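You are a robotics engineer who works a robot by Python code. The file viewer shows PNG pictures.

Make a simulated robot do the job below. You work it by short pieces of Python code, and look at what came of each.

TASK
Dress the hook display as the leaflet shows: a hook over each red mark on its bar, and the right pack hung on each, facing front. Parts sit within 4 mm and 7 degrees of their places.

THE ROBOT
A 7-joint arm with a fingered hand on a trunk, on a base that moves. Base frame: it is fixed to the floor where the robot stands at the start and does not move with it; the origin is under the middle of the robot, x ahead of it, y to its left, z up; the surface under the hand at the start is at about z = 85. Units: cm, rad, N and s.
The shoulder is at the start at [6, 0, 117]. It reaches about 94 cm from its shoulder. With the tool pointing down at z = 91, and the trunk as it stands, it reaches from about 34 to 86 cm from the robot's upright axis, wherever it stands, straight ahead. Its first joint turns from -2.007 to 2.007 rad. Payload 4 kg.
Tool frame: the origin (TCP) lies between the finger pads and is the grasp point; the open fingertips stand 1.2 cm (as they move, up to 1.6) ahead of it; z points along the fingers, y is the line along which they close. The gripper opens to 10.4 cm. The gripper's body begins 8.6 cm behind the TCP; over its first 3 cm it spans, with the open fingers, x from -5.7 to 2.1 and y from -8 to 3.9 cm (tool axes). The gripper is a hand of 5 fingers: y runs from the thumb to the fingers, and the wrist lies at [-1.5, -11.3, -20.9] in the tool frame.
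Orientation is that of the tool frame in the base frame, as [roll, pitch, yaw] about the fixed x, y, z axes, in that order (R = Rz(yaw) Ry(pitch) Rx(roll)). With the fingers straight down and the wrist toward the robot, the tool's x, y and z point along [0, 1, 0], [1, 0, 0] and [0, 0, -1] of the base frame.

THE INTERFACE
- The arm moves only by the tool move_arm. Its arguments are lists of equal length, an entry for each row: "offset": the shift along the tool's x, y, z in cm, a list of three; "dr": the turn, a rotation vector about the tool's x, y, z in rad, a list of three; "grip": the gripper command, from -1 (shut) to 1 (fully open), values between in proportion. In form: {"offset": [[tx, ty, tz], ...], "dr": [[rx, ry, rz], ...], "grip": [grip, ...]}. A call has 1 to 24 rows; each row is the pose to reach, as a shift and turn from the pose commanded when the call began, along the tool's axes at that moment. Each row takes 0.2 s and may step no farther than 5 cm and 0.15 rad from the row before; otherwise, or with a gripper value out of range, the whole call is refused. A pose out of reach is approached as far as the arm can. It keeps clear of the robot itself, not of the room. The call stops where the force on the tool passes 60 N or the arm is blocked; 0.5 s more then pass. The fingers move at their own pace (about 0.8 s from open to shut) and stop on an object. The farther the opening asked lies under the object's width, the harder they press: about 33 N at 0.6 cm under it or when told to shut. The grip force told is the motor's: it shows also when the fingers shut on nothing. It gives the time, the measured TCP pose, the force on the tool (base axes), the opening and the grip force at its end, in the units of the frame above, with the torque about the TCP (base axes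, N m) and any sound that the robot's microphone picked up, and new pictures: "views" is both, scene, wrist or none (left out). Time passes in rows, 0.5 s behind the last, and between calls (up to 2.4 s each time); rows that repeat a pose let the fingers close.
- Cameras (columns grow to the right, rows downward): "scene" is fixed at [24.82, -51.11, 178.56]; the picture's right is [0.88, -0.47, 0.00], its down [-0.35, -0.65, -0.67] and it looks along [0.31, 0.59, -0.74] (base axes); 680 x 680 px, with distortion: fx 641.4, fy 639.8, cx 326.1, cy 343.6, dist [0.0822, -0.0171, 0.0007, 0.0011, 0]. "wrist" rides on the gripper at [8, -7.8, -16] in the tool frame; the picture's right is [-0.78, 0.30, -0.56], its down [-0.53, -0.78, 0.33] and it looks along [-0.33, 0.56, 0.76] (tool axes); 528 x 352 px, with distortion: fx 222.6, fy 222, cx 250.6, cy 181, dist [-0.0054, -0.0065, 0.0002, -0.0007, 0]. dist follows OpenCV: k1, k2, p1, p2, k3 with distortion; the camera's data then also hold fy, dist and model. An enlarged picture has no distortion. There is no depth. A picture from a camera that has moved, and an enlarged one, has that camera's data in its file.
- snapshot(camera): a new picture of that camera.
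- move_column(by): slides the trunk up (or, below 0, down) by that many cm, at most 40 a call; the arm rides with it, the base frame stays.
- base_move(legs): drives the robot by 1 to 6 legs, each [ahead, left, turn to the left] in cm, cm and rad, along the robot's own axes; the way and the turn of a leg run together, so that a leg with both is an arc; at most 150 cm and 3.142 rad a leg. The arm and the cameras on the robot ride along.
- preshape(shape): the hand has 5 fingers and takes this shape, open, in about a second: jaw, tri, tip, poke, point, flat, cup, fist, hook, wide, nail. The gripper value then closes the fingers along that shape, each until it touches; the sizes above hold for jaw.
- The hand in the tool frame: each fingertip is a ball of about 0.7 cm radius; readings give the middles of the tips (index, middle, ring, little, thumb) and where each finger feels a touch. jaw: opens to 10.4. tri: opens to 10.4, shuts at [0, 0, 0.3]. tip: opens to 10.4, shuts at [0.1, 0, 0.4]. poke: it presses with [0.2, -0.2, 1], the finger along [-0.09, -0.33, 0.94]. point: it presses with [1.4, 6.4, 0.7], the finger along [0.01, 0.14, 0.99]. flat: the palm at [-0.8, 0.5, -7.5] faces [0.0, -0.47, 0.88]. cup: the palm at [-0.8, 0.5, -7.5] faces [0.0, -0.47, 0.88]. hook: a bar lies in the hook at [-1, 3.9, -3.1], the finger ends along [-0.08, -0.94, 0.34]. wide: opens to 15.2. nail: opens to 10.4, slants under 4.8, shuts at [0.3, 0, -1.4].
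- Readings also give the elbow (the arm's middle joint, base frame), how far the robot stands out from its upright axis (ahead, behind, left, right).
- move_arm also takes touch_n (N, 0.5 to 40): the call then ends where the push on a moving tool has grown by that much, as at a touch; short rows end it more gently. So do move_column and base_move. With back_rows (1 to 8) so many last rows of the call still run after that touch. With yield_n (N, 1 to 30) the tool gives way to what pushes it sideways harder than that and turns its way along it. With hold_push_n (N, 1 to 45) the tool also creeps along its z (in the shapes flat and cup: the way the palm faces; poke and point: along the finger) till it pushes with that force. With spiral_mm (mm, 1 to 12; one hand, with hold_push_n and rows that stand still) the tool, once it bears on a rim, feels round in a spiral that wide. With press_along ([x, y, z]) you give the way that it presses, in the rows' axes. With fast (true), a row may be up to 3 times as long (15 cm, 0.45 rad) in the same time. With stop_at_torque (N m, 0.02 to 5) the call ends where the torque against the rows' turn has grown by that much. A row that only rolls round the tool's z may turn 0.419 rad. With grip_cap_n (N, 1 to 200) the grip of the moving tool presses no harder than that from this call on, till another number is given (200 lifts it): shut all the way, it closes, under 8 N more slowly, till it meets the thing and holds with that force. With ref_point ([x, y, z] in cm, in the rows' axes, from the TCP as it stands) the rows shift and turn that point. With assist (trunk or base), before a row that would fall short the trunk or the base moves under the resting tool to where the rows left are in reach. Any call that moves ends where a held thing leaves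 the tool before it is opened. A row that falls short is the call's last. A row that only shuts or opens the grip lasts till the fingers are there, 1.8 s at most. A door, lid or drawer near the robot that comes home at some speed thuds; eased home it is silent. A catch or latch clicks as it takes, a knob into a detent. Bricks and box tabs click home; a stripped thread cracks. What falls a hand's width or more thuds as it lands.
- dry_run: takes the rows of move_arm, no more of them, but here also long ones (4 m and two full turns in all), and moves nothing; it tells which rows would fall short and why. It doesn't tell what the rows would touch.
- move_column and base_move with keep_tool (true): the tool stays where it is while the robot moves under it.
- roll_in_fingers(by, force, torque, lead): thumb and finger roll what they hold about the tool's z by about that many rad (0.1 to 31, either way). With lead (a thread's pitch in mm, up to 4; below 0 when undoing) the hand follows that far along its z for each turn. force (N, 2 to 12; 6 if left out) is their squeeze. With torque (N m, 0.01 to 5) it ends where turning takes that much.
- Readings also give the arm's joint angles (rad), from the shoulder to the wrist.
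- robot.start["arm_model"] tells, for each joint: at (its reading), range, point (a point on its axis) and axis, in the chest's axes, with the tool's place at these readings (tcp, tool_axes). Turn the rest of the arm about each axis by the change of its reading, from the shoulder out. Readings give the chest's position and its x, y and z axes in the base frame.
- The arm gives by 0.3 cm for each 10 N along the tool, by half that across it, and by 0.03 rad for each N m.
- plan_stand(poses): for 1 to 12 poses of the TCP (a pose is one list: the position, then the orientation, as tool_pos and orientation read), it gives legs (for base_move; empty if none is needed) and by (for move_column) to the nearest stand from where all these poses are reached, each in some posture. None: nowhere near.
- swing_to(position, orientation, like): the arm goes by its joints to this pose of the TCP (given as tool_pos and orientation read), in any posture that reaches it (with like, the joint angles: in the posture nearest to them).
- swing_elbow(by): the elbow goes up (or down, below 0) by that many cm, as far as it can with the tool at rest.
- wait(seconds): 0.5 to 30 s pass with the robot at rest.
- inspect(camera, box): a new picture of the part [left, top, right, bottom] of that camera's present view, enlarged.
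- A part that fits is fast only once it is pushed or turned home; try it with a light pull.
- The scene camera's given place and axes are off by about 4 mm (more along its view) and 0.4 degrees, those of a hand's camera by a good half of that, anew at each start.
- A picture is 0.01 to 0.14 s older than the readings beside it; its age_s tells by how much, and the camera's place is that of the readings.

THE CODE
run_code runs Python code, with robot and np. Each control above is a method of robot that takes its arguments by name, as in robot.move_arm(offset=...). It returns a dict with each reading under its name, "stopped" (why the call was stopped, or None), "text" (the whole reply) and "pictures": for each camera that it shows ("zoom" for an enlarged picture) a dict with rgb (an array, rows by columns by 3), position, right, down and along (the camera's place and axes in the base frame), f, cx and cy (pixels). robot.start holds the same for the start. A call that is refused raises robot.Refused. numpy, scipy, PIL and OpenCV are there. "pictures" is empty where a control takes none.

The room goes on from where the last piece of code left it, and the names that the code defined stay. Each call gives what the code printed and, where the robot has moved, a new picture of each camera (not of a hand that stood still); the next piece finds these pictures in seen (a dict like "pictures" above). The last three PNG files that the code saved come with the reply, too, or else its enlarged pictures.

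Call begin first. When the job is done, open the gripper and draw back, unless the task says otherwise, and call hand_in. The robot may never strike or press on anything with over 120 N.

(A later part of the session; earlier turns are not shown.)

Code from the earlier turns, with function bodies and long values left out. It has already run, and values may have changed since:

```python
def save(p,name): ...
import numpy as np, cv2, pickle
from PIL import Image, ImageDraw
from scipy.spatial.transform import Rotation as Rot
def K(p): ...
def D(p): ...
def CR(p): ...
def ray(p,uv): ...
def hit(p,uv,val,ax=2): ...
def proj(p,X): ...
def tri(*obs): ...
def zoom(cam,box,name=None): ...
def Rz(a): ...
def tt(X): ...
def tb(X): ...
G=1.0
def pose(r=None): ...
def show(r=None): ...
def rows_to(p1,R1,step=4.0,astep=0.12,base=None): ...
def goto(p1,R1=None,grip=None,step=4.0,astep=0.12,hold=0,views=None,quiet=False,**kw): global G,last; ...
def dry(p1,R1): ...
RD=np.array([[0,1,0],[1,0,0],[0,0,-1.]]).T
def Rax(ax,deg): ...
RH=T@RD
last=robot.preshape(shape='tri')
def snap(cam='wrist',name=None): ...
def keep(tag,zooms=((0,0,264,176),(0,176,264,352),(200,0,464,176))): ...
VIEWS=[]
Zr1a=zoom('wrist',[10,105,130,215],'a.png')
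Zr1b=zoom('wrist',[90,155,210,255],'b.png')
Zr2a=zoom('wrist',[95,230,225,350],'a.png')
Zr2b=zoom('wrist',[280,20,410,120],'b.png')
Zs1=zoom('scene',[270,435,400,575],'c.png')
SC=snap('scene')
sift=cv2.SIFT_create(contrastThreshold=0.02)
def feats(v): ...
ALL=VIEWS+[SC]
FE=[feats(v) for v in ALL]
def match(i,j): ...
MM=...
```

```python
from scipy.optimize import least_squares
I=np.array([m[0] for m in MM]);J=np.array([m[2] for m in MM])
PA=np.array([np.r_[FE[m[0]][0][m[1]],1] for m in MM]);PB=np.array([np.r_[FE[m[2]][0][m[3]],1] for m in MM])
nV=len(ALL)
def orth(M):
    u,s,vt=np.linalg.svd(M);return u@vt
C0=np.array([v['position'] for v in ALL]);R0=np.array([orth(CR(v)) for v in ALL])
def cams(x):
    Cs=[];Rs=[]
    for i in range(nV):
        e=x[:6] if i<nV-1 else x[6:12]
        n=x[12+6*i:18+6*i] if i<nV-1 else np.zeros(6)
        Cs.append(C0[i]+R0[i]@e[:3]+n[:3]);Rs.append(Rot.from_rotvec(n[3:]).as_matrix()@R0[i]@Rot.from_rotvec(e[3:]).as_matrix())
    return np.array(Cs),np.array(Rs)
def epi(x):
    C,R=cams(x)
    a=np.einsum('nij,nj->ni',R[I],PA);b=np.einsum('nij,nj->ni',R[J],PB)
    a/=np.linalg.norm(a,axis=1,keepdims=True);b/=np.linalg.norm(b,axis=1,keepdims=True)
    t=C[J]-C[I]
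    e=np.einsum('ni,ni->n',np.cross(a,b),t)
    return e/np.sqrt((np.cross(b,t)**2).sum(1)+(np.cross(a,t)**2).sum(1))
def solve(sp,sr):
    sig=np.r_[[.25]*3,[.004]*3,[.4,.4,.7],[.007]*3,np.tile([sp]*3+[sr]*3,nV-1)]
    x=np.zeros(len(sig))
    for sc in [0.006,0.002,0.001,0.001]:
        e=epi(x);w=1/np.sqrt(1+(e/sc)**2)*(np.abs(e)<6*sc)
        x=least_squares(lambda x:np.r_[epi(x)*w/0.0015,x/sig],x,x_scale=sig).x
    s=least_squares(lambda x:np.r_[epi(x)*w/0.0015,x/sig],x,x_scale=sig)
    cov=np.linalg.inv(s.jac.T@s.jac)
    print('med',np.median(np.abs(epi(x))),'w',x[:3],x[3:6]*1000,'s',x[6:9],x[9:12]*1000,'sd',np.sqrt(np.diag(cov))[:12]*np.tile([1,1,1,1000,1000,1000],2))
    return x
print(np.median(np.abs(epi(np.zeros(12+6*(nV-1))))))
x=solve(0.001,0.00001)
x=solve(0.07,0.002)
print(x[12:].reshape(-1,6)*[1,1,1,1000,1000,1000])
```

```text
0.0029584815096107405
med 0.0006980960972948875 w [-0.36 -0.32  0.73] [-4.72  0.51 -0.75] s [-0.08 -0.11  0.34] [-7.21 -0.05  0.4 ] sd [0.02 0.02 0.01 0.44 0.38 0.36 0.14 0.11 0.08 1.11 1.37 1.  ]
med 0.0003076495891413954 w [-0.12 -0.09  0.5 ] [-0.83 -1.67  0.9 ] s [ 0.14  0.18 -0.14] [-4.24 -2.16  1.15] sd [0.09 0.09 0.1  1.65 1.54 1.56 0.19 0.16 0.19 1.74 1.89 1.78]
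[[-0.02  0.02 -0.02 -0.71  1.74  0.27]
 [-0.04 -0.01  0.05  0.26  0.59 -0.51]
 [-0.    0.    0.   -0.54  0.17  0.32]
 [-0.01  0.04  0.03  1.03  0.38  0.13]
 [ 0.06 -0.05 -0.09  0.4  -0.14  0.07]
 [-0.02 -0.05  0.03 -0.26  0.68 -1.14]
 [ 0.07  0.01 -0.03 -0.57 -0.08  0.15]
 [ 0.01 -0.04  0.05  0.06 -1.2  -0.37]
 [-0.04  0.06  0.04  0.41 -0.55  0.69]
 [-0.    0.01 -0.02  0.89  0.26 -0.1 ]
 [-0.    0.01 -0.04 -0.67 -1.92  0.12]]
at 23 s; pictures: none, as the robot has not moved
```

```python
XCAL=x.copy()
def fix(p,cam='wrist',vi=None):
    e=XCAL[:6] if cam=='wrist' else XCAL[6:12]
    n=XCAL[12+6*vi:18+6*vi] if vi is not None else np.zeros(6)
    R=orth(CR(p));q=dict(p)
    q['position']=np.array(p['position'])+R@e[:3]+n[:3]
    R=Rot.from_rotvec(n[3:]).as_matrix()@R@Rot.from_rotvec(e[3:]).as_matrix()
    q['right'],q['down'],q['along']=R.T
    return q
s1=fix(Zs1,'scene');r1a=fix(Zr1a,vi=2);r1b=fix(Zr1b,vi=2);r2a=fix(Zr2a,vi=3)
def tp(name,*o):
    X,e=tri(*o);print(name,'T',tt(X),'err',e);return X
H=[]
H.append([tp('1',(s1,a),(r1a,b),(r2a,c)) for a,b,c in [((180,91),(176,86),(289,144)),((216,66),(209,53),(307,104)),((263,115),(283,96),(346,125)),((228,140),(252,131),(329,166))]])
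H.append([tp('2',(s1,a),(r1a,b),(r2a,c)) for a,b,c in [((273,185),(320,166),(360,180)),((309,159),(347,132),(375,144)),((360,211),(413,170),(405,161)),((324,237),(388,204),(391,196))]])
H.append([tp('3',(s1,a),(r1b,b)) for a,b in [((370,285),(180,81)),((406,259),(205,45)),((459,313),(270,83)),((423,341),(247,118))]])
H.append([tp('4',(s1,a),(r1b,b)) for a,b in [((474,390),(305,149)),((510,362),(326,114)),((565,420),(385,148)),((529,448),(366,182))]])
tp('tip1',(s1,(60,269)),(r1a,(101,270)),(r2a,(173,314)));tp('root1',(s1,(207,173)),(r1a,(237,141)),(r2a,(251,140)))
tp('tip2',(s1,(151,370)),(r1a,(248,337)),(r2a,(261,330)));tp('tip3',(s1,(247,476)),(r1b,(104,260)),(r2a,(330,344)));tp('tip4',(s1,(347,586)),(r1b,(232,318)))
tp('plate bottom',(s1,(232,207)),(r1a,(276,163)))
tp('rackbase FL',(s1,(108,216)),(r1a,(150,166)),(r2a,(85,130)))
tp('rack top FL',(s1,(165,69)),(r1a,(149,63)));tp('rack top BL',(s1,(187,52)),(r1a,(170,42)))
H=np.array(H);print(tt(H.mean(1)))
Sb1=zoom('scene',[275,225,375,325],'a.png');Sb2=zoom('scene',[375,305,475,405],'b.png')
save(VIEWS[9]['z'][0],'c.png')
```

```text
1 T [ 44.88 -12.19  93.64] err [0.01 0.01 0.  ]
1 T [ 46.35 -12.16  93.59] err [0.03 0.03 0.  ]
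1 T [ 46.34 -14.53  93.65] err [0.05 0.03 0.05]
1 T [ 44.83 -14.57  93.7 ] err [0.04 0.04 0.01]
2 T [ 44.9  -16.69  93.65] err [0.04 0.03 0.01]
2 T [ 46.35 -16.67  93.66] err [0.02 0.02 0.02]
2 T [ 46.36 -19.05  93.66] err [0.03 0.03 0.01]
2 T [ 44.9  -19.06  93.65] err [0.05 0.03 0.02]
3 T [ 44.87 -21.24  93.84] err [0.01 0.01]
3 T [ 46.38 -21.16  93.53] err [0. 0.]
3 T [ 46.37 -23.54  93.57] err [0. 0.]
3 T [ 44.91 -23.57  93.68] err [0.01 0.01]
4 T [ 44.96 -25.71  93.72] err [0.01 0.01]
4 T [ 46.43 -25.67  93.54] err [0.02 0.02]
4 T [ 46.41 -28.06  93.55] err [0. 0.]
4 T [ 44.96 -28.07  93.71] err [0.01 0.01]
tip1 T [ 39.01 -13.36  90.93] err [0.03 0.04 0.03]
root1 T [ 44.83 -13.39  90.32] err [0.05 0.04 0.02]
tip2 T [ 39.04 -17.87  90.89] err [0.02 0.02 0.01]
tip3 T [ 39.06 -22.39  90.88] err [0.01 0.02 0.03]
tip4 T [ 39.1  -26.88  90.92] err [0.01 0.01]
plate bottom T [ 44.93 -14.54  89.58] err [0.02 0.02]
rackbase FL T [ 43.15 -10.08  85.14] err [0.01 0.   0.01]
rack top FL T [ 45.18 -11.05  93.23] err [0. 0.]
rack top BL T [ 46.11 -11.01  93.23] err [0. 0.]
[[ 45.6  -13.36  93.65]
 [ 45.63 -17.87  93.66]
 [ 45.63 -22.37  93.66]
 [ 45.69 -26.88  93.63]]
at 23 s; pictures: a.png, b.png, c.png
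```

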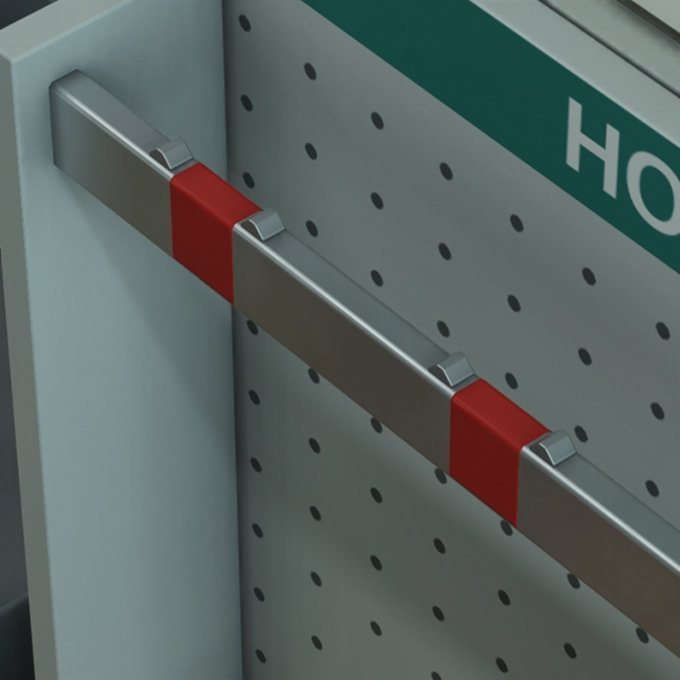

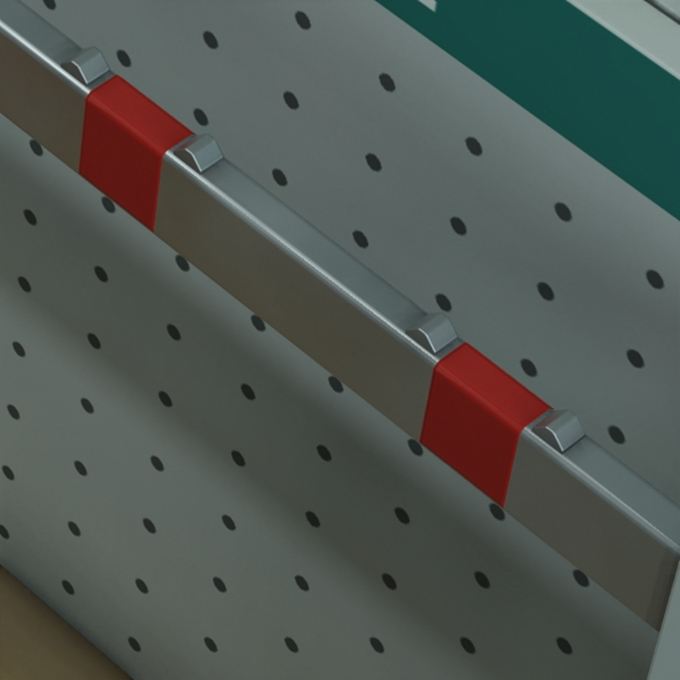

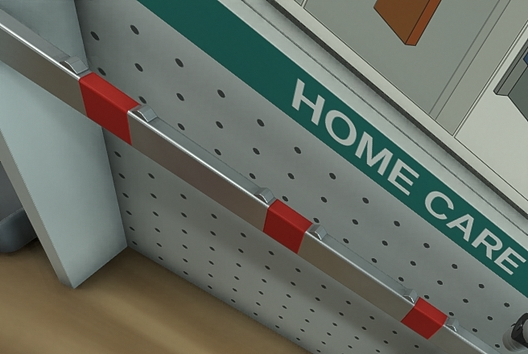

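```python
b1=fix(Sb1,'scene');b2=fix(Sb2,'scene');c6=fix(VIEWS[9]['z'][0],vi=9);sc=fix(SC,'scene')
nm=['BL','BR','TFL','TBL','TBR','TFR']
M=[]
for k,(s,A,B) in enumerate([(b1,[(173,256),(233,304),(171,180),(198,163),(262,209),(233,226)],[(83,114),(132,146),(79,79),(92,72),(138,104),(127,113)]),
 (b1,[(449,473),(517,527),(452,396),(480,378),(550,432),(521,449)],[(265,232),(298,255),(267,206),(277,198),(311,222),(302,231)]),
 (b2,[(79,172),(153,231),(87,95),(115,74),(194,134),(165,153)],[(401,322),(427,342),(413,303),(421,297),(446,315),(439,322)])]):
    M.append([tp(f'{k+1}{n}',(s,a),(c6,b)) for n,a,b in zip(nm,A,B)])
r2b=fix(Zr2b,vi=3)
tp('3BL',(b2,(79,172)),(r2b,(181,165)));tp('3BR',(b2,(153,231)),(r2b,(198,251)))
tp('2BL',(b1,(449,473)),(r2b,(181,165)));tp('2BR',(b1,(517,527)),(r2b,(198,251)))
tp('sidebottom',(c6,(73,288)),(sc,(286,348)));tp('backbottom',(c6,(128,247)),(sc,(311,332)))
c7=fix(VIEWS[10],vi=10);c5=fix(VIEWS[8],vi=8);c3=fix(VIEWS[6],vi=6)
tp('header TL',(sc,(303,196)),(c3,(144,62)),(c5,(130,22)))
tp('leaflet BL',(sc,(318,188)),(c3,(159,52)))
tp('leaflet TR',(sc,(674,101)),(c5,(455,90)))
save(VIEWS[1]['z'][0],'a.png')
```

```text
1BL T [ 62.04   8.86 108.77] err [0.03 0.03]
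1BR T [ 61.37   5.69 109.76] err [0. 0.]
1TFL T [ 61.66   8.25 111.79] err [0.02 0.02]
1TBL T [ 62.43   8.2  111.91] err [0.01 0.01]
1TBR T [ 62.59   6.06 111.74] err [0.03 0.03]
1TFR T [ 61.46   5.74 112.06] err [0.03 0.03]
2BL T [ 61.37  -2.09 109.9 ] err [0.02 0.02]
2BR T [ 61.44  -4.29 109.73] err [0.02 0.02]
2TFL T [ 61.72  -1.74 111.81] err [0.01 0.01]
2TBL T [ 62.45  -1.86 112.02] err [0.02 0.02]
2TBR T [ 62.65  -4.   111.75] err [0.01 0.01]
2TFR T [ 61.79  -3.95 111.68] err [0.03 0.03]
3BL T [ 61.54 -11.95 109.67] err [0.01 0.01]
3BR T [ 61.45 -14.24 109.65] err [0.09 0.09]
3TFL T [ 61.83 -11.76 111.81] err [0.07 0.07]
3TBL T [ 62.38 -11.97 112.2 ] err [0.03 0.03]
3TBR T [ 62.65 -14.09 111.82] err [0. 0.]
3TFR T [ 61.98 -13.94 111.58] err [0.01 0.01]
3BL T [ 66.63  -6.6  106.29] err [3.07 3.07]
3BR T [ 66.54  -9.4  106.42] err [2.91 2.91]
2BL T [ 61.54  -1.88 109.59] err [0.02 0.02]
2BR T [ 61.58  -4.16 109.58] err [0. 0.]
sidebottom T [60.5  12.68 85.42] err [0.07 0.07]
backbottom T [66.41 12.15 86.29] err [0.05 0.05]
header TL T [ 64.53  10.06 119.52] err [0.62 5.31 4.72]
leaflet BL T [ 70.12  11.56 116.34] err [2.14 2.14]
leaflet TR T [ 85.87 -28.16 132.33] err [9.33 9.33]
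at 23 s; pictures: a.png
```

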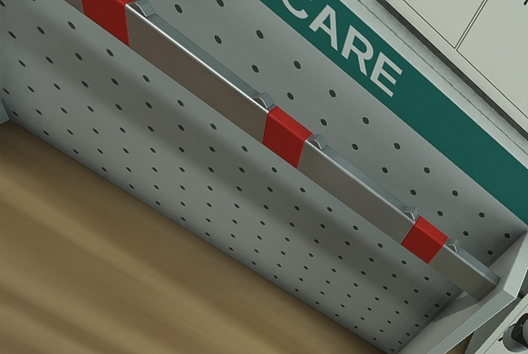

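```python
c5=fix(VIEWS[8],vi=8);c3=fix(VIEWS[6],vi=6)
tp('header TL',(sc,(303,196)),(c5,(144,62)),(c3,(130,22)))
tp('leaflet BL',(sc,(318,188)),(c5,(159,52)))
tp('leaflet TR',(sc,(674,101)),(c3,(455,90)))
from scipy.spatial import ConvexHull
def markpts(u,v,zt,w=2.4,th=1.04,h=2.45,r=0.15):
    P=[]
    for cu,cz,a0 in [(1,1,0),(-1,1,90),(-1,-1,180),(1,-1,270)]:
        for a in np.radians(a0+np.array([0,30,60,90])):
            for s in (-1,1):
                P.append([u+cu*(th/2-r)+r*np.cos(a),v+s*w/2,zt-h/2+cz*(h/2-r)+r*np.sin(a)])
    return tb(P)
def sdist(poly,pts):
    h=ConvexHull(poly);return (pts@h.equations[:,:2].T+h.equations[:,2]).max(1)
pics=[fix(z,vi=i) for i,v in enumerate(VIEWS) for z in v['z']]+[b1,b2,r2b]
from skimage import measure
```

```text
header TL T [ 66.94  13.9  116.98] err [0.07 0.04 0.09]
leaflet BL T [ 69.71  13.3  117.44] err [0.08 0.08]
leaflet TR T [ 84.19 -28.85 143.53] err [0.11 0.11]
Traceback (most recent call last):
  File "code15", line 17, in <module>
    from skimage import measure
ModuleNotFoundError: No module named 'skimage'
at 23 s; pictures: none, as the robot has not moved
```

```python
OB=[]
for p in pics:
    im=cv2.resize(p['rgb'],None,fx=3,fy=3,interpolation=cv2.INTER_LINEAR).astype(float)
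    red=im[...,0]-0.5*(im[...,1]+im[...,2])
    for k in range(4):
        q=proj(p,markpts(62.07,7-10*k,112.0))
        hh,ww=p['rgb'].shape[:2]
        if q.min()<6 or q[:,0].max()>ww-6 or q[:,1].max()>hh-6: continue
        m=np.zeros(red.shape,np.uint8);cv2.fillConvexPoly(m,cv2.convexHull((q*3+1).astype(np.int32)),1)
        lev=np.median(red[m>0])
        if lev<40: continue
        md=cv2.dilate(m,np.ones((25,25),np.uint8))
        mk=((red>lev*0.5)&(md>0)).astype(np.uint8)
        if mk.sum()<0.8*m.sum(): continue
        c=max(cv2.findContours(mk,0,1)[0],key=len)[:,0].astype(float)
        c=(c-1)/3; c=c[::max(1,len(c)//60)]
        OB.append((k,p,c))
print([sum(o[0]==k for o in OB) for k in range(4)])
def res(y):
    return np.concatenate([(sdist(proj(p,markpts(y[k],y[4+k],y[8+k],*y[12:15])),c)+0.17)*np.linalg.norm(p['position']-tb([62,7-10*k,111]))/p['f'] for k,p,c in OB])
s=least_squares(res,np.r_[[62.07]*4,7,-3,-13,-23,[112]*4,2.4,1.04,2.45],loss='cauchy',f_scale=0.03)
print(s.x,np.median(np.abs(s.fun)))
MK=s.x[:12].reshape(3,4).T
```

```text
[3, 6, 2, 4]
[ 61.97  62.01  62.01  62.07   7.    -3.   -13.03 -23.06 112.06 112.06 112.11 112.09   2.24   1.03   2.49] 0.01272441401824322
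at 23 s; pictures: none, as the robot has not moved
```

```python
def hitT(p,uv,val,ax):
    o,d=ray(p,uv);o=tt(o);d=tt(d);return o+d*(val-o[ax])/d[ax]
print('lip end',hitT(r2a,(271,96),-12.17,1),'plate end',hitT(r2a,(222,126),-12.17,1))
Image.fromarray(Zr2a['rgb'][70:190,200:380]).resize((900,600),Image.BICUBIC).save('a.png')
RH=Rz(np.radians(12.8))@RD
goto(tb([46,-13.2,103]),RH)
def gval(gap): return float(np.clip(gap/10.4*2-1,-1,1))
def setgrip(g,n=3,**kw):
    global last,G
    G=float(g); last=robot.move_arm(offset=[[0,0,0]]*n,dr=[[0,0,0]]*n,grip=[G]*n,**kw); show(); print(last['fingertips']); return last
setgrip(gval(1.5)); setgrip(gval(3.2))
zoom('scene',[220,290,440,510],'b.png'); zoom('wrist',[130,100,400,340],'c.png')
print(last['text'])
```

```text
lip end [ 46.33 -12.17  91.56] plate end [ 44.85 -12.17  89.81]
t 25.1 pos [ 47.54  -2.73 103.17] T [ 45.8  -13.03 103.17] ori [-3.139, 0.006, 1.794] F [-0.1, -0.9, -0.2] gap 10.19 gf 0.1 stop None
t 27.9 pos [ 47.59  -2.73 103.17] T [ 45.85 -13.05 103.17] ori [-3.139, 0.006, 1.794] F [-0.2, 0.4, 0.5] gap 1.48 gf 0.0 stop None
[[0.88, 1.46, 0.36], [-0.76, 1.52, 0.4], [-2.46, -0.74, -5.51], [-3.71, -0.82, -6.23], [-0.01, -1.53, 0.23]]
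t 29.1 pos [ 47.5   -2.69 103.14] T [ 45.77 -12.99 103.14] ori [-3.139, 0.006, 1.794] F [0.1, 1.0, 0.1] gap 3.13 gf 0.1 stop None
[[0.87, 2.3, 0.42], [-0.74, 2.29, 0.53], [-2.46, -0.74, -5.51], [-3.71, -0.82, -6.23], [0.01, -2.34, 0.27]]
time_s: 29.1
tool_pos: [47.5, -2.69, 103.14]
orientation: [-3.139, 0.006, 1.794]
ft_force: [0.1, 1.0, 0.1]
mean force: [0.0, 0.06, -0.2]
ft_torque: [0.01, 0.0, 0.0]
finger_gap: 3.13
grip_force: 0.1
shape: tri
fingertips: [[0.87, 2.3, 0.42], [-0.74, 2.29, 0.53], [-2.46, -0.74, -5.51], [-3.71, -0.82, -6.23], [0.01, -2.34, 0.27]]
joint angles: [-0.908, 0.806, -1.421, 2.187, 1.71, 0.993, -1.684]
elbow: [21.83, 19.87, 141.32]
joints allow a turn about the tool's z of: [4.014, -3.491]
trunk travel left (down, up): [-75.0, 24.0]
robot x, y, heading: [0.02, -0.22, 0.001]
stands out: [53.7, 27.6, 28.2, 27.6]
chest position: [0.17, 0.26, 116.99]
chest axes: [[1.0, 0.0, -0.0012], [0.0, 1.0, -0.0011], [0.0012, 0.0011, 1.0]]
at 29 s; pictures: scene, wrist, a.png, b.png, c.png
```

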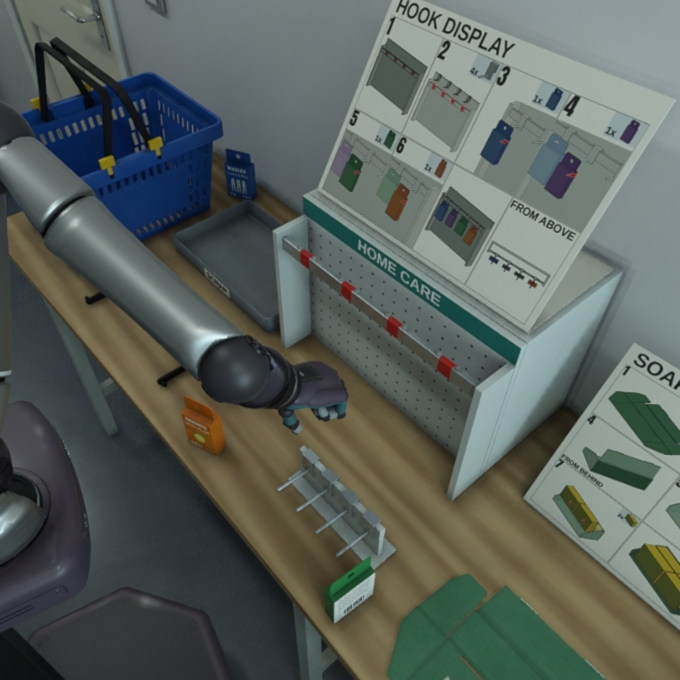

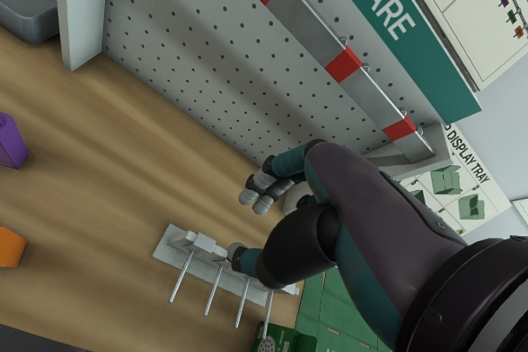

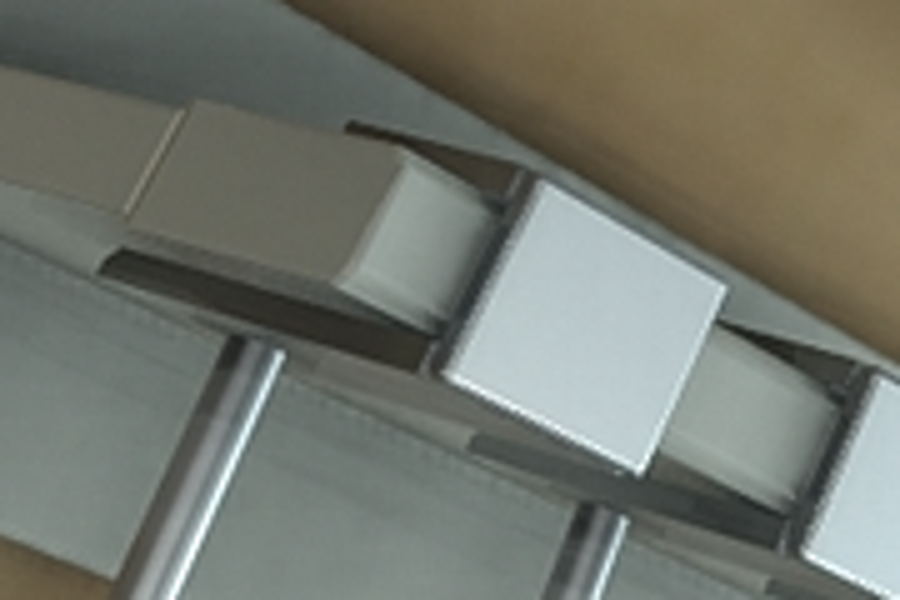

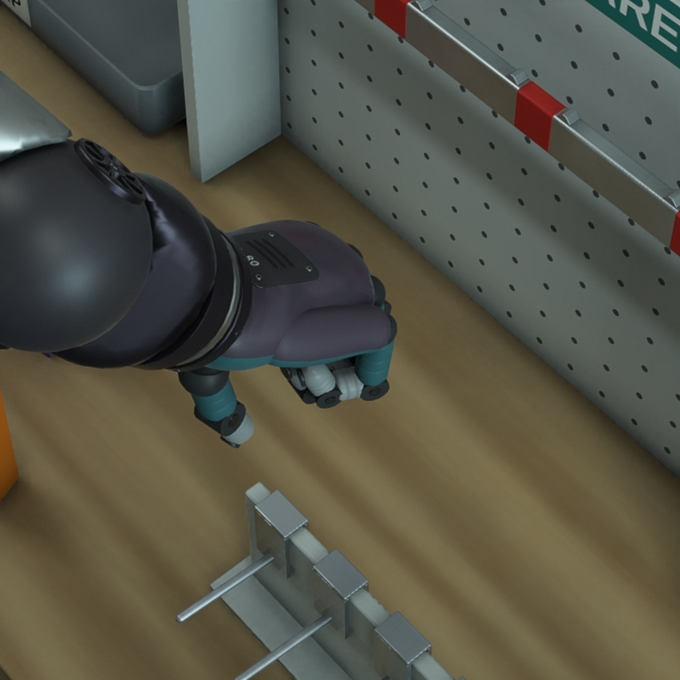

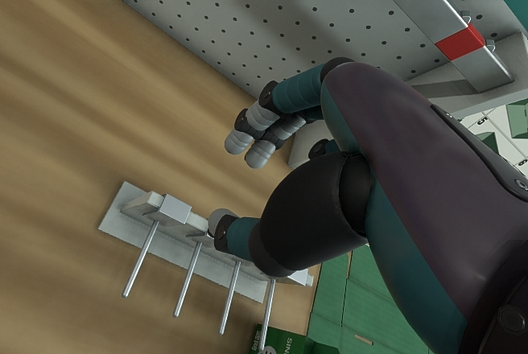

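```python
zz=fix(zoom('wrist',[130,100,400,340]))
p0,R0_=pose()
def hitTool(p,uv,val,ax,ps=None):
    p0,Rr=ps or pose()
    o,d=ray(p,uv);o=Rr.T@(o-p0);d=Rr.T@d;return o+d*(val-o[ax])/d[ax]
for uv in [(235,144),(246,110),(265,84),(300,74),(335,58)]: print(uv,hitTool(zz,uv,0.9,0))
print(proj(zz,[p0+R0_@np.array(t) for t in last['fingertips']]))
for tilt in (0,8):
  for P in ([45.6,-13.4,93],[45.6,-26.9,93],[62,7,111.7],[62,-23,111.7]):
    dry(tb(P),RH@Rax([1,0,0],-tilt))
```

```text
(235, 144) [0.9  2.46 0.47]
(246, 110) [0.9  5.34 0.75]
(265, 84) [ 0.9   6.98 -0.65]
(300, 74) [ 0.9   5.59 -4.42]
(335, 58) [ 0.9   5.08 -7.02]
[[235.   146.2 ]
 [253.94 159.7 ]
 [341.67 203.58]
 [372.71 215.54]
 [222.35 224.41]]
every row is in reach
fingertips at the last pose, as now bent (base frame): [[49.6, -1.8, 92.6], [49.9, -3.5, 92.6], [47.4, -5.8, 98.5], [47.6, -7.0, 99.2], [45.2, -3.7, 92.7]]
every row is in reach
fingertips at the last pose, as now bent (base frame): [[52.5, -15.0, 92.6], [52.9, -16.6, 92.6], [50.4, -19.0, 98.5], [50.5, -20.2, 99.2], [48.2, -16.9, 92.7]]
every row is in reach
fingertips at the last pose, as now bent (base frame): [[61.0, 21.7, 111.4], [61.4, 20.0, 111.4], [58.8, 17.6, 117.3], [59.0, 16.5, 118.0], [56.6, 19.7, 111.5]]
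every row is in reach
fingertips at the last pose, as now bent (base frame): [[67.7, -7.6, 111.3], [68.0, -9.3, 111.3], [65.5, -11.6, 117.2], [65.7, -12.8, 117.9], [63.3, -9.5, 111.4]]
every row is in reach
fingertips at the last pose, as now bent (base frame): [[49.6, -1.8, 93.0], [50.0, -3.5, 93.0], [46.6, -6.0, 98.4], [46.7, -7.2, 99.0], [45.2, -3.7, 92.4]]
every row is in reach
fingertips at the last pose, as now bent (base frame): [[52.6, -15.0, 92.9], [52.9, -16.6, 92.9], [49.6, -19.1, 98.3], [49.7, -20.4, 99.0], [48.2, -16.9, 92.4]]
every row is in reach
fingertips at the last pose, as now bent (base frame): [[61.0, 21.7, 111.8], [61.4, 20.0, 111.7], [58.1, 17.5, 117.2], [58.2, 16.3, 117.8], [56.7, 19.7, 111.2]]
every row is in reach
fingertips at the last pose, as now bent (base frame): [[67.7, -7.6, 111.7], [68.1, -9.3, 111.7], [64.7, -11.8, 117.1], [64.8, -13.0, 117.7], [63.3, -9.5, 111.1]]
at 29 s; pictures: scene, wrist, 097_zoom.png
```

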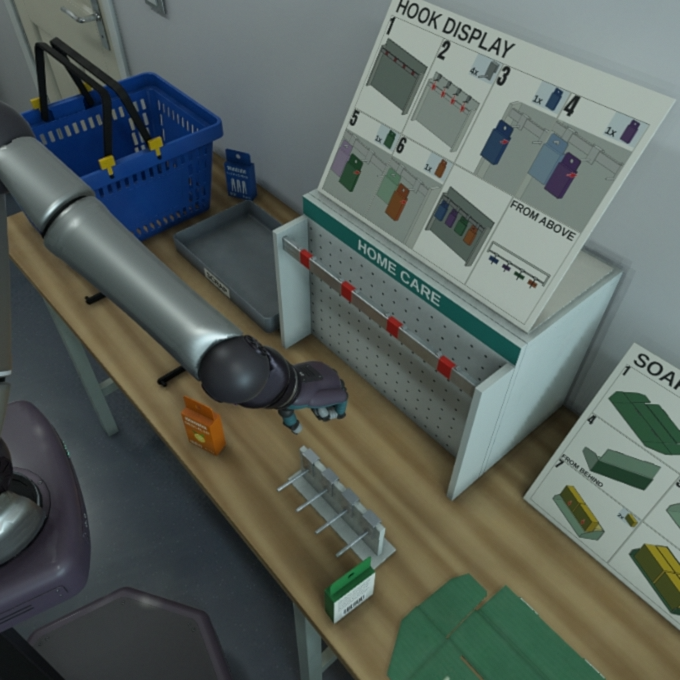

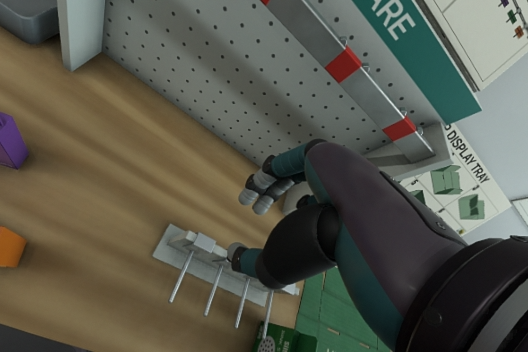

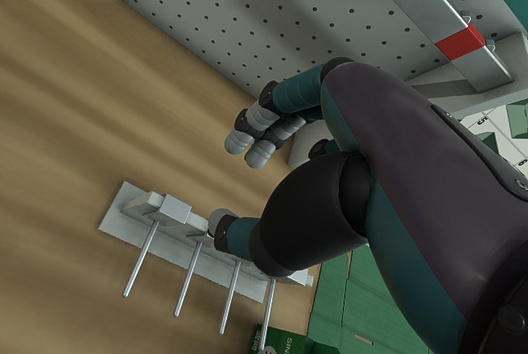

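```python
goto(tb([46,-13,112]),RH@Rax([0,1,0],-45),grip=gval(2.8))
setgrip(gval(2.8))
def around(cam,X,half,name=None,vi=None):
    base=snap(cam); c=proj(fix(base,cam),X)[0]
    h,w=base['rgb'].shape[:2]; hx=half*w/h
    x0=np.clip(c[0]-hx,0,w-2*hx); y0=np.clip(c[1]-half,0,h-2*half)
    return fix(zoom(cam,[x0,y0,x0+2*hx,y0+2*half],name),cam)
p0,Rr=pose()
zz=around('scene',p0-4*Rr[:,2],70)
im=Image.fromarray(zz['rgb']);d=ImageDraw.Draw(im)
for y in range(-6,7,2):
    q=proj(zz,[p0+Rr@np.array([-0.7,y,z]) for z in (-12,2)]);d.line([tuple(q[0]),tuple(q[1])],fill='yellow');d.text(tuple(q[1]),str(y),fill='white')
for z in range(-12,3,2):
    q=proj(zz,[p0+Rr@np.array([-0.7,y,z]) for y in (-6,6)]);d.line([tuple(q[0]),tuple(q[1])],fill='cyan');d.text(tuple(q[1]),str(z),fill='white')
im.save('a.png')
```

```text
t 31.1 pos [ 47.62  -2.71 112.03] T [ 45.88 -13.03 112.03] ori [3.141, 0.779, 1.793] F [0.5, 0.0, -0.6] gap 2.66 gf 0.1 stop None
t 31.7 pos [ 47.62  -2.69 112.02] T [ 45.89 -13.01 112.02] ori [3.141, 0.779, 1.793] F [-0.1, 0.5, 0.3] gap 2.66 gf 0.1 stop None
[[0.86, 2.1, 0.44], [-0.94, 2.17, 0.4], [-2.46, -0.74, -5.51], [-3.57, -0.89, -6.22], [0.0, -2.24, 0.26]]
at 32 s; pictures: scene, wrist, a.png
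```

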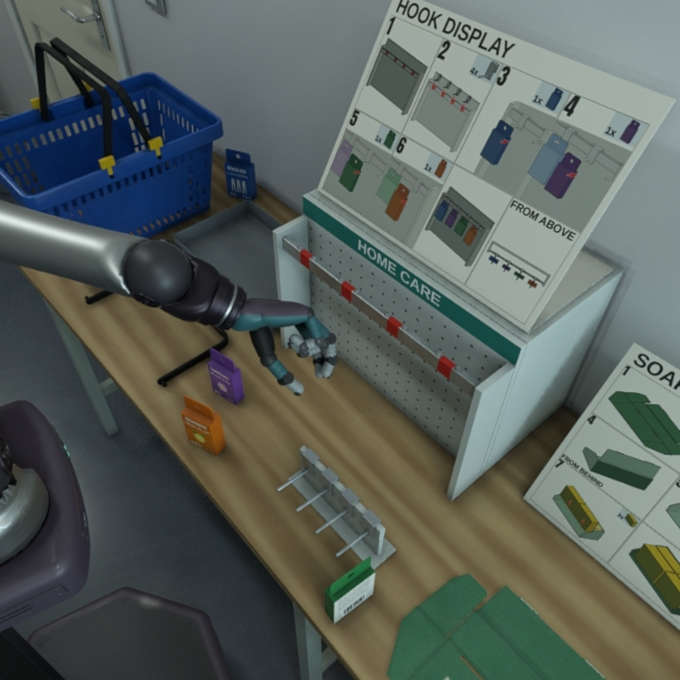

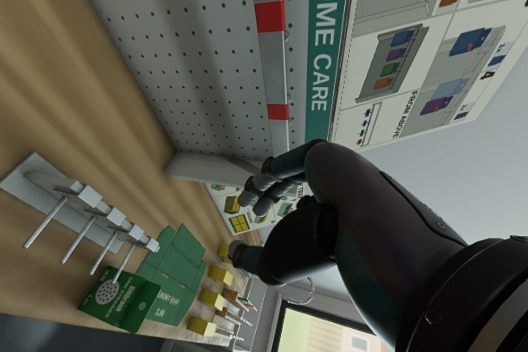

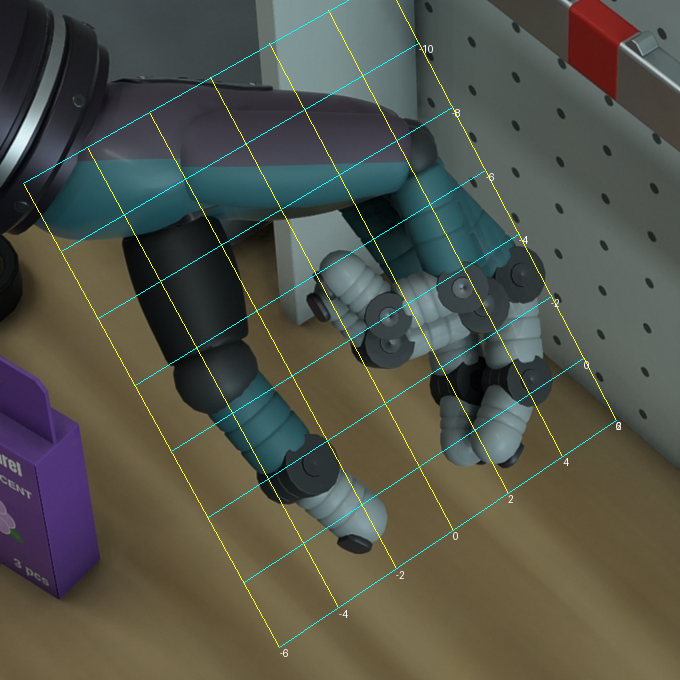

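```python
last=robot.preshape(shape='tip'); G=1.0
setgrip(gval(2.8))
def grid(name,xx=0.0):
    p0,Rr=pose()
    zz=around('scene',p0-4*Rr[:,2],70)
    im=Image.fromarray(zz['rgb']);d=ImageDraw.Draw(im)
    for y in range(-6,7,2):
        q=proj(zz,[p0+Rr@np.array([xx,y,z]) for z in (-12,2)]);d.line([tuple(q[0]),tuple(q[1])],fill='yellow');d.text(tuple(q[1]),str(y),fill='white')
    for z in range(-12,3,2):
        q=proj(zz,[p0+Rr@np.array([xx,y,z]) for y in (-6,6)]);d.line([tuple(q[0]),tuple(q[1])],fill='cyan');d.text(tuple(q[1]),str(z),fill='white')
    im.save(name)
grid('a.png')
setgrip(gval(1.5)); grid('b.png')
```

```text
t 34.9 pos [ 47.62  -2.69 112.01] T [ 45.89 -13.01 112.01] ori [3.141, 0.779, 1.793] F [0.0, -0.9, 0.0] gap 2.74 gf 0.1 stop None
[[0.03, 2.15, 0.36], [-0.89, -0.39, -4.7], [-2.46, -0.74, -5.51], [-3.57, -0.89, -6.22], [-0.03, -2.11, 0.31]]
t 36.3 pos [ 47.62  -2.69 112.01] T [ 45.89 -13.01 112.01] ori [3.141, 0.779, 1.793] F [0.7, 0.2, -0.4] gap 1.65 gf 0.1 stop None
[[0.14, 1.43, 0.36], [-0.89, -0.39, -4.7], [-2.46, -0.74, -5.51], [-3.75, -0.82, -6.15], [-0.06, -1.62, 0.28]]
at 36 s; pictures: scene, wrist, a.png, b.png
```

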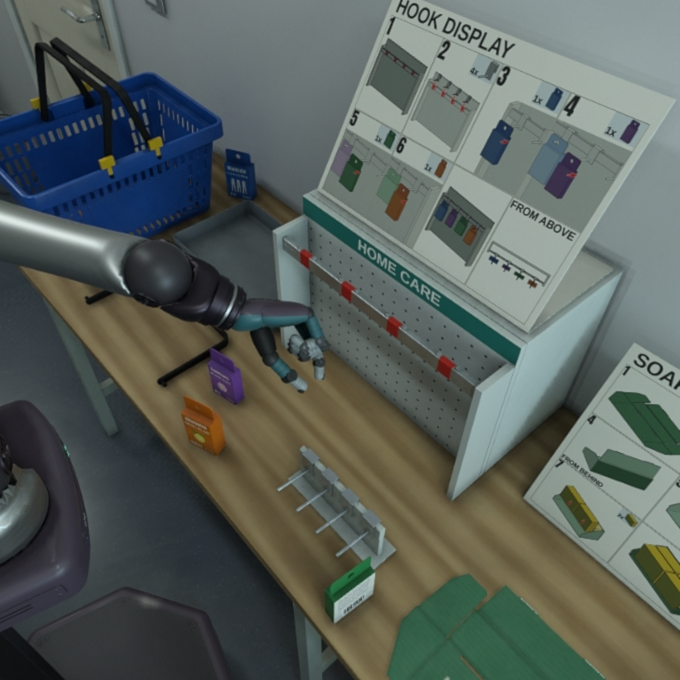

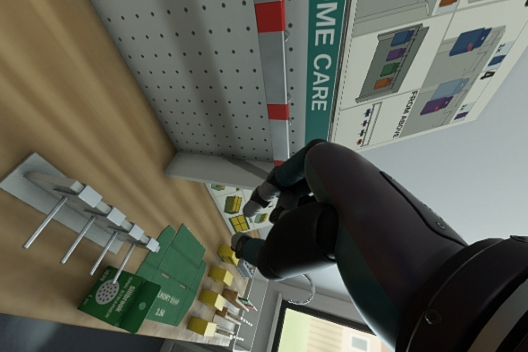

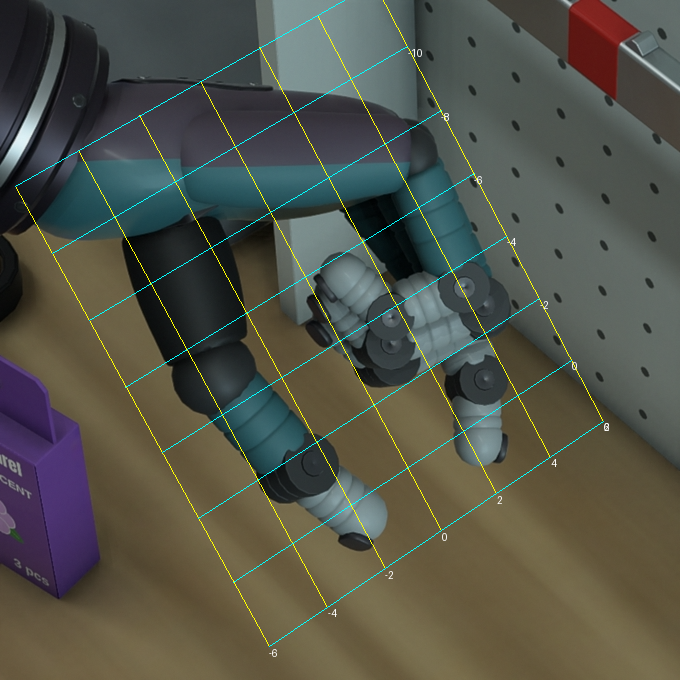

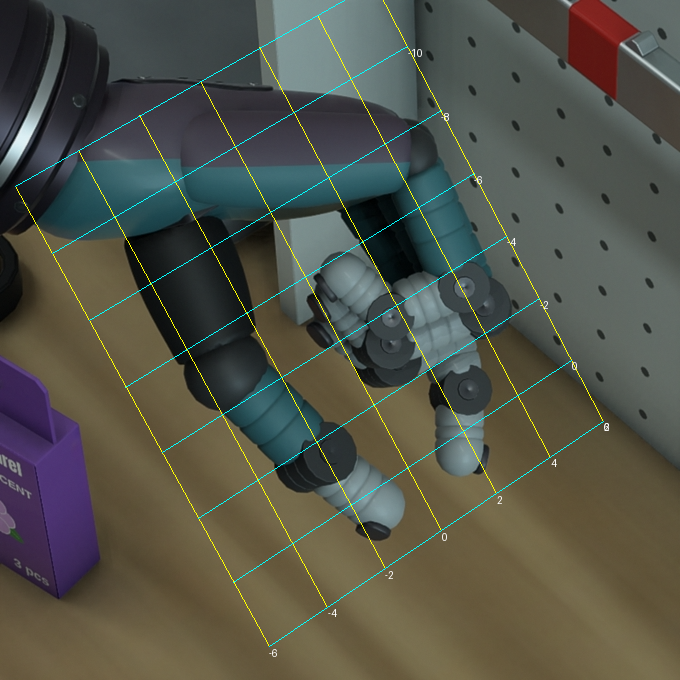

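```python
def fine(p1,R1=None,tol=0.07,n=3,**kw):
    if R1 is None: R1=pose()[1]
    goto(p1,R1,quiet=True,**kw)
    for i in range(n):
        if last['stopped']: break
        p0,Rr=pose()
        if np.linalg.norm(p0-p1)<tol and np.linalg.norm(Rot.from_matrix(Rr.T@R1).as_rotvec())<0.005: break
        goto(p1,R1,quiet=True,hold=1)
    show()
RK=RH@Rax([1,0,0],-6)
HK=tt(H.mean(1))
def pickpose(k): return tb([HK[k][0],HK[k][1],92.75])-0.33*RK[:,2]
goto(pickpose(0)+[0,0,12],RK,grip=gval(3.2))
fine(pickpose(0)+[0,0,3],RK)
fine(pickpose(0),RK,step=1.0,touch_n=4)
print(last['fingertips'])
zw=around('wrist',pose()[0]+[0,0,-1],50,'a.png'); zs=around('scene',pose()[0],55,'b.png')
```

```text
t 38.3 pos [ 47.57  -3.13 105.01] T [ 45.74 -13.43 105.01] ori [3.038, 0.001, 1.798] F [-0.7, -0.7, -0.3] gap 3.28 gf 0.1 stop None
t 41.2 pos [47.39 -3.11 96.09] T [ 45.57 -13.37  96.09] ori [3.037, -0.001, 1.801] F [0.1, -0.1, 0.1] gap 3.28 gf 0.0 stop None
t 45.0 pos [47.55 -2.98 93.19] T [ 45.75 -13.28  93.19] ori [3.039, 0.001, 1.788] F [0.3, -0.3, 0.6] gap 3.28 gf 0.0 stop None
[[-0.01, 2.27, 0.43], [-0.89, -0.39, -4.7], [-2.46, -0.74, -5.51], [-3.75, -0.82, -6.15], [-0.02, -2.36, 0.34]]
at 45 s; pictures: scene, wrist, a.png, b.png
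```

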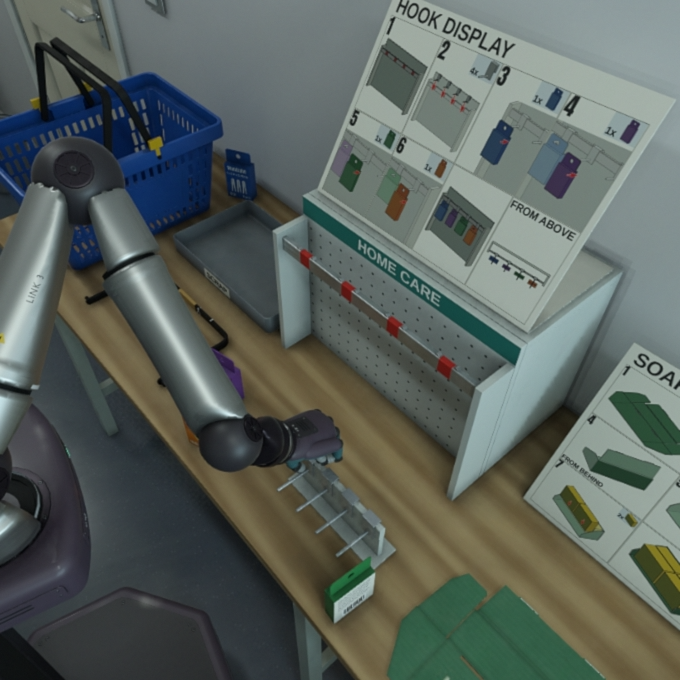

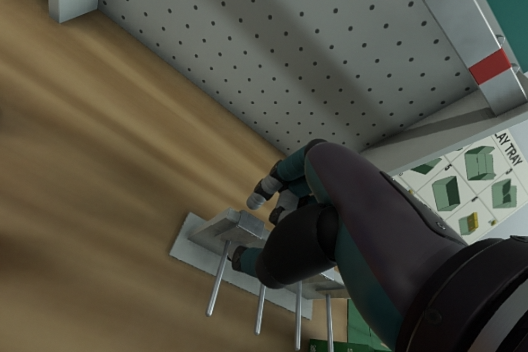

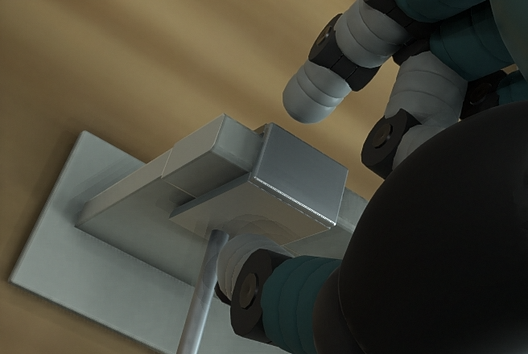

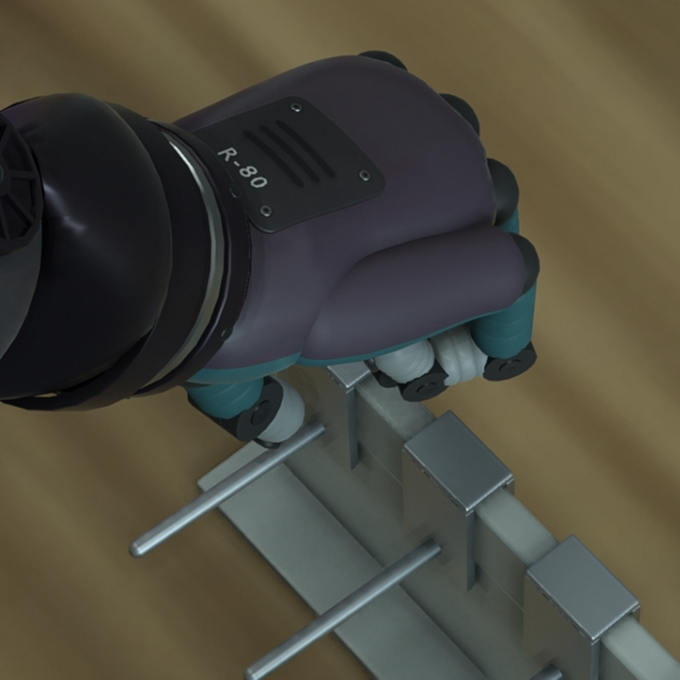

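```python
HM=dict(FL=[-0.73,1.19,0],BL=[0.73,1.19,0],BR=[0.73,-1.19,0],FR=[-0.73,-1.19,0],PL=[-0.73,1.19,-3.95],PR=[-0.73,-1.19,-3.95],root=[-0.76,0,-3.33],tip=[-6.58,0,-2.74])
print(proj(zw,tb([HK[0]+HM[k] for k in ['FL','BL','BR','FR','PL','root']])))
print(proj(zs,tb([HK[1]+HM[k] for k in ['FL','BL','BR','FR','PR','root','tip']])))
p0,Rr=pose()
print(proj(zw,[p0+Rr@np.array(last['fingertips'][i]) for i in (0,4)]),proj(zs,[p0+Rr@np.array(last['fingertips'][i]) for i in (0,4)]))
for i in range(3):
    last=robot.wait(seconds=0.5);show()
print(last['text'])
```

```text
[[250.48 172.52]
 [267.63 118.54]
 [344.9  166.48]
 [332.42 220.52]
 [167.39 214.64]
 [216.96 230.83]]
[[403.46 445.  ]
 [449.   411.07]
 [512.9  476.26]
 [467.21 511.05]
 [466.58 591.88]
 [434.49 547.39]
 [250.42 675.53]]
[[305.49  93.21]
 [247.99 263.55]] [[413.13 297.96]
 [271.24 409.3 ]]
t 45.5 pos [47.56 -2.95 93.19] T [ 45.77 -13.25  93.19] ori [3.039, 0.001, 1.79] F [0.1, -0.1, -0.2] gap 3.28 gf 0.1 stop None
t 46.0 pos [47.55 -2.95 93.19] T [ 45.76 -13.25  93.19] ori [3.039, 0.001, 1.79] F [-0.5, -0.5, -0.1] gap 3.28 gf 0.0 stop None
t 46.5 pos [47.55 -2.95 93.19] T [ 45.76 -13.25  93.19] ori [3.039, 0.001, 1.79] F [0.8, 0.5, -0.6] gap 3.28 gf 0.1 stop None
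time_s: 46.5
tool_pos: [47.55, -2.95, 93.19]
orientation: [3.039, 0.001, 1.79]
ft_force: [0.8, 0.5, -0.6]
mean force: [-0.18, 0.21, -0.02]
ft_torque: [0.02, 0.01, -0.02]
finger_gap: 3.28
grip_force: 0.1
shape: tip
fingertips: [[-0.01, 2.27, 0.43], [-0.89, -0.39, -4.7], [-2.46, -0.74, -5.51], [-3.75, -0.82, -6.15], [-0.02, -2.36, 0.34]]
joint angles: [-0.682, 1.021, -1.084, 2.262, 2.248, 1.093, -2.096]
elbow: [29.26, 18.86, 135.25]
trunk travel left (down, up): [-75.0, 24.0]
robot x, y, heading: [0.02, -0.22, 0.001]
stands out: [51.8, 27.6, 27.6, 27.6]
chest position: [0.03, 0.1, 116.85]
chest axes: [[1.0, 0.0, -0.0014], [0.0, 1.0, -0.001], [0.0014, 0.001, 1.0]]
at 46 s; pictures: scene, wrist
```

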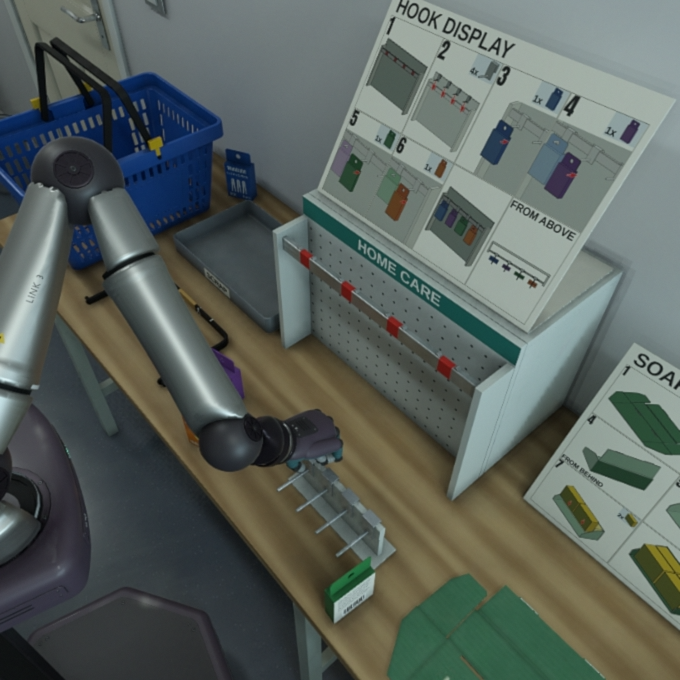

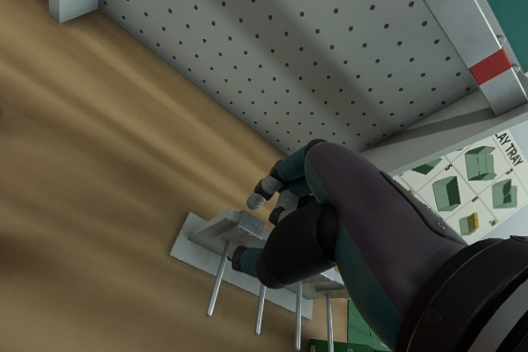

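```python
def nudge(dT,n=2,rot=None,**kw):
    global last
    p0,Rr=pose(); d=Rr.T@tb(dT); w=np.zeros(3) if rot is None else Rr.T@tb(rot)
    n=int(max(n,np.ceil(np.linalg.norm(d)/4.5),np.ceil(np.linalg.norm(w)/0.13)))
    last=robot.move_arm(offset=[(d*(i+1)/n).tolist() for i in range(n)],dr=[(w*(i+1)/n).tolist() for i in range(n)],grip=[G]*n,**kw); show(); return last
nudge([-0.12,-0.08,-0.1])
setgrip(-1,n=5,grip_cap_n=14)
print(last['text'])
zw=around('wrist',pose()[0]+[0,0,-2],65,'a.png')
```

```text
t 47.1 pos [47.38 -3.12 93.02] T [ 45.56 -13.38  93.02] ori [3.039, 0.001, 1.79] F [-0.5, -0.3, -0.3] gap 3.28 gf 0.1 stop None
t 49.6 pos [47.37 -3.14 93.01] T [ 45.54 -13.4   93.01] ori [3.039, 0.001, 1.79] F [-0.3, -1.3, 0.2] gap 1.28 gf 13.5 stop None
[[0.05, 1.12, 0.29], [-0.78, -0.33, -5.84], [-2.54, -0.62, -6.37], [-3.61, -0.7, -7.01], [-0.05, -1.42, 0.3]]
time_s: 49.6
tool_pos: [47.37, -3.14, 93.01]
orientation: [3.039, 0.001, 1.79]
ft_force: [-0.3, -1.3, 0.2]
mean force: [-0.28, -0.01, 0.04]
ft_torque: [0.0, -0.01, -0.01]
finger_gap: 1.28
grip_force: 13.5
shape: tip
fingertips: [[0.05, 1.12, 0.29], [-0.78, -0.33, -5.84], [-2.54, -0.62, -6.37], [-3.61, -0.7, -7.01], [-0.05, -1.42, 0.3]]
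touch: [[0.12, 0.75, 0.31], -, -, -, [0.04, -0.87, 0.36]]
joint angles: [-0.679, 1.025, -1.08, 2.264, 2.253, 1.098, -2.101]
elbow: [29.36, 18.94, 135.34]
joints allow a turn about the tool's z of: [6.283, -1.571]
trunk travel left (down, up): [-75.0, 24.0]
robot x, y, heading: [0.02, -0.22, 0.001]
stands out: [51.0, 27.6, 27.6, 27.6]
chest position: [0.03, 0.1, 116.85]
chest axes: [[1.0, 0.0, -0.0014], [0.0, 1.0, -0.001], [0.0014, 0.001, 1.0]]
at 50 s; pictures: scene, wrist, a.png
```

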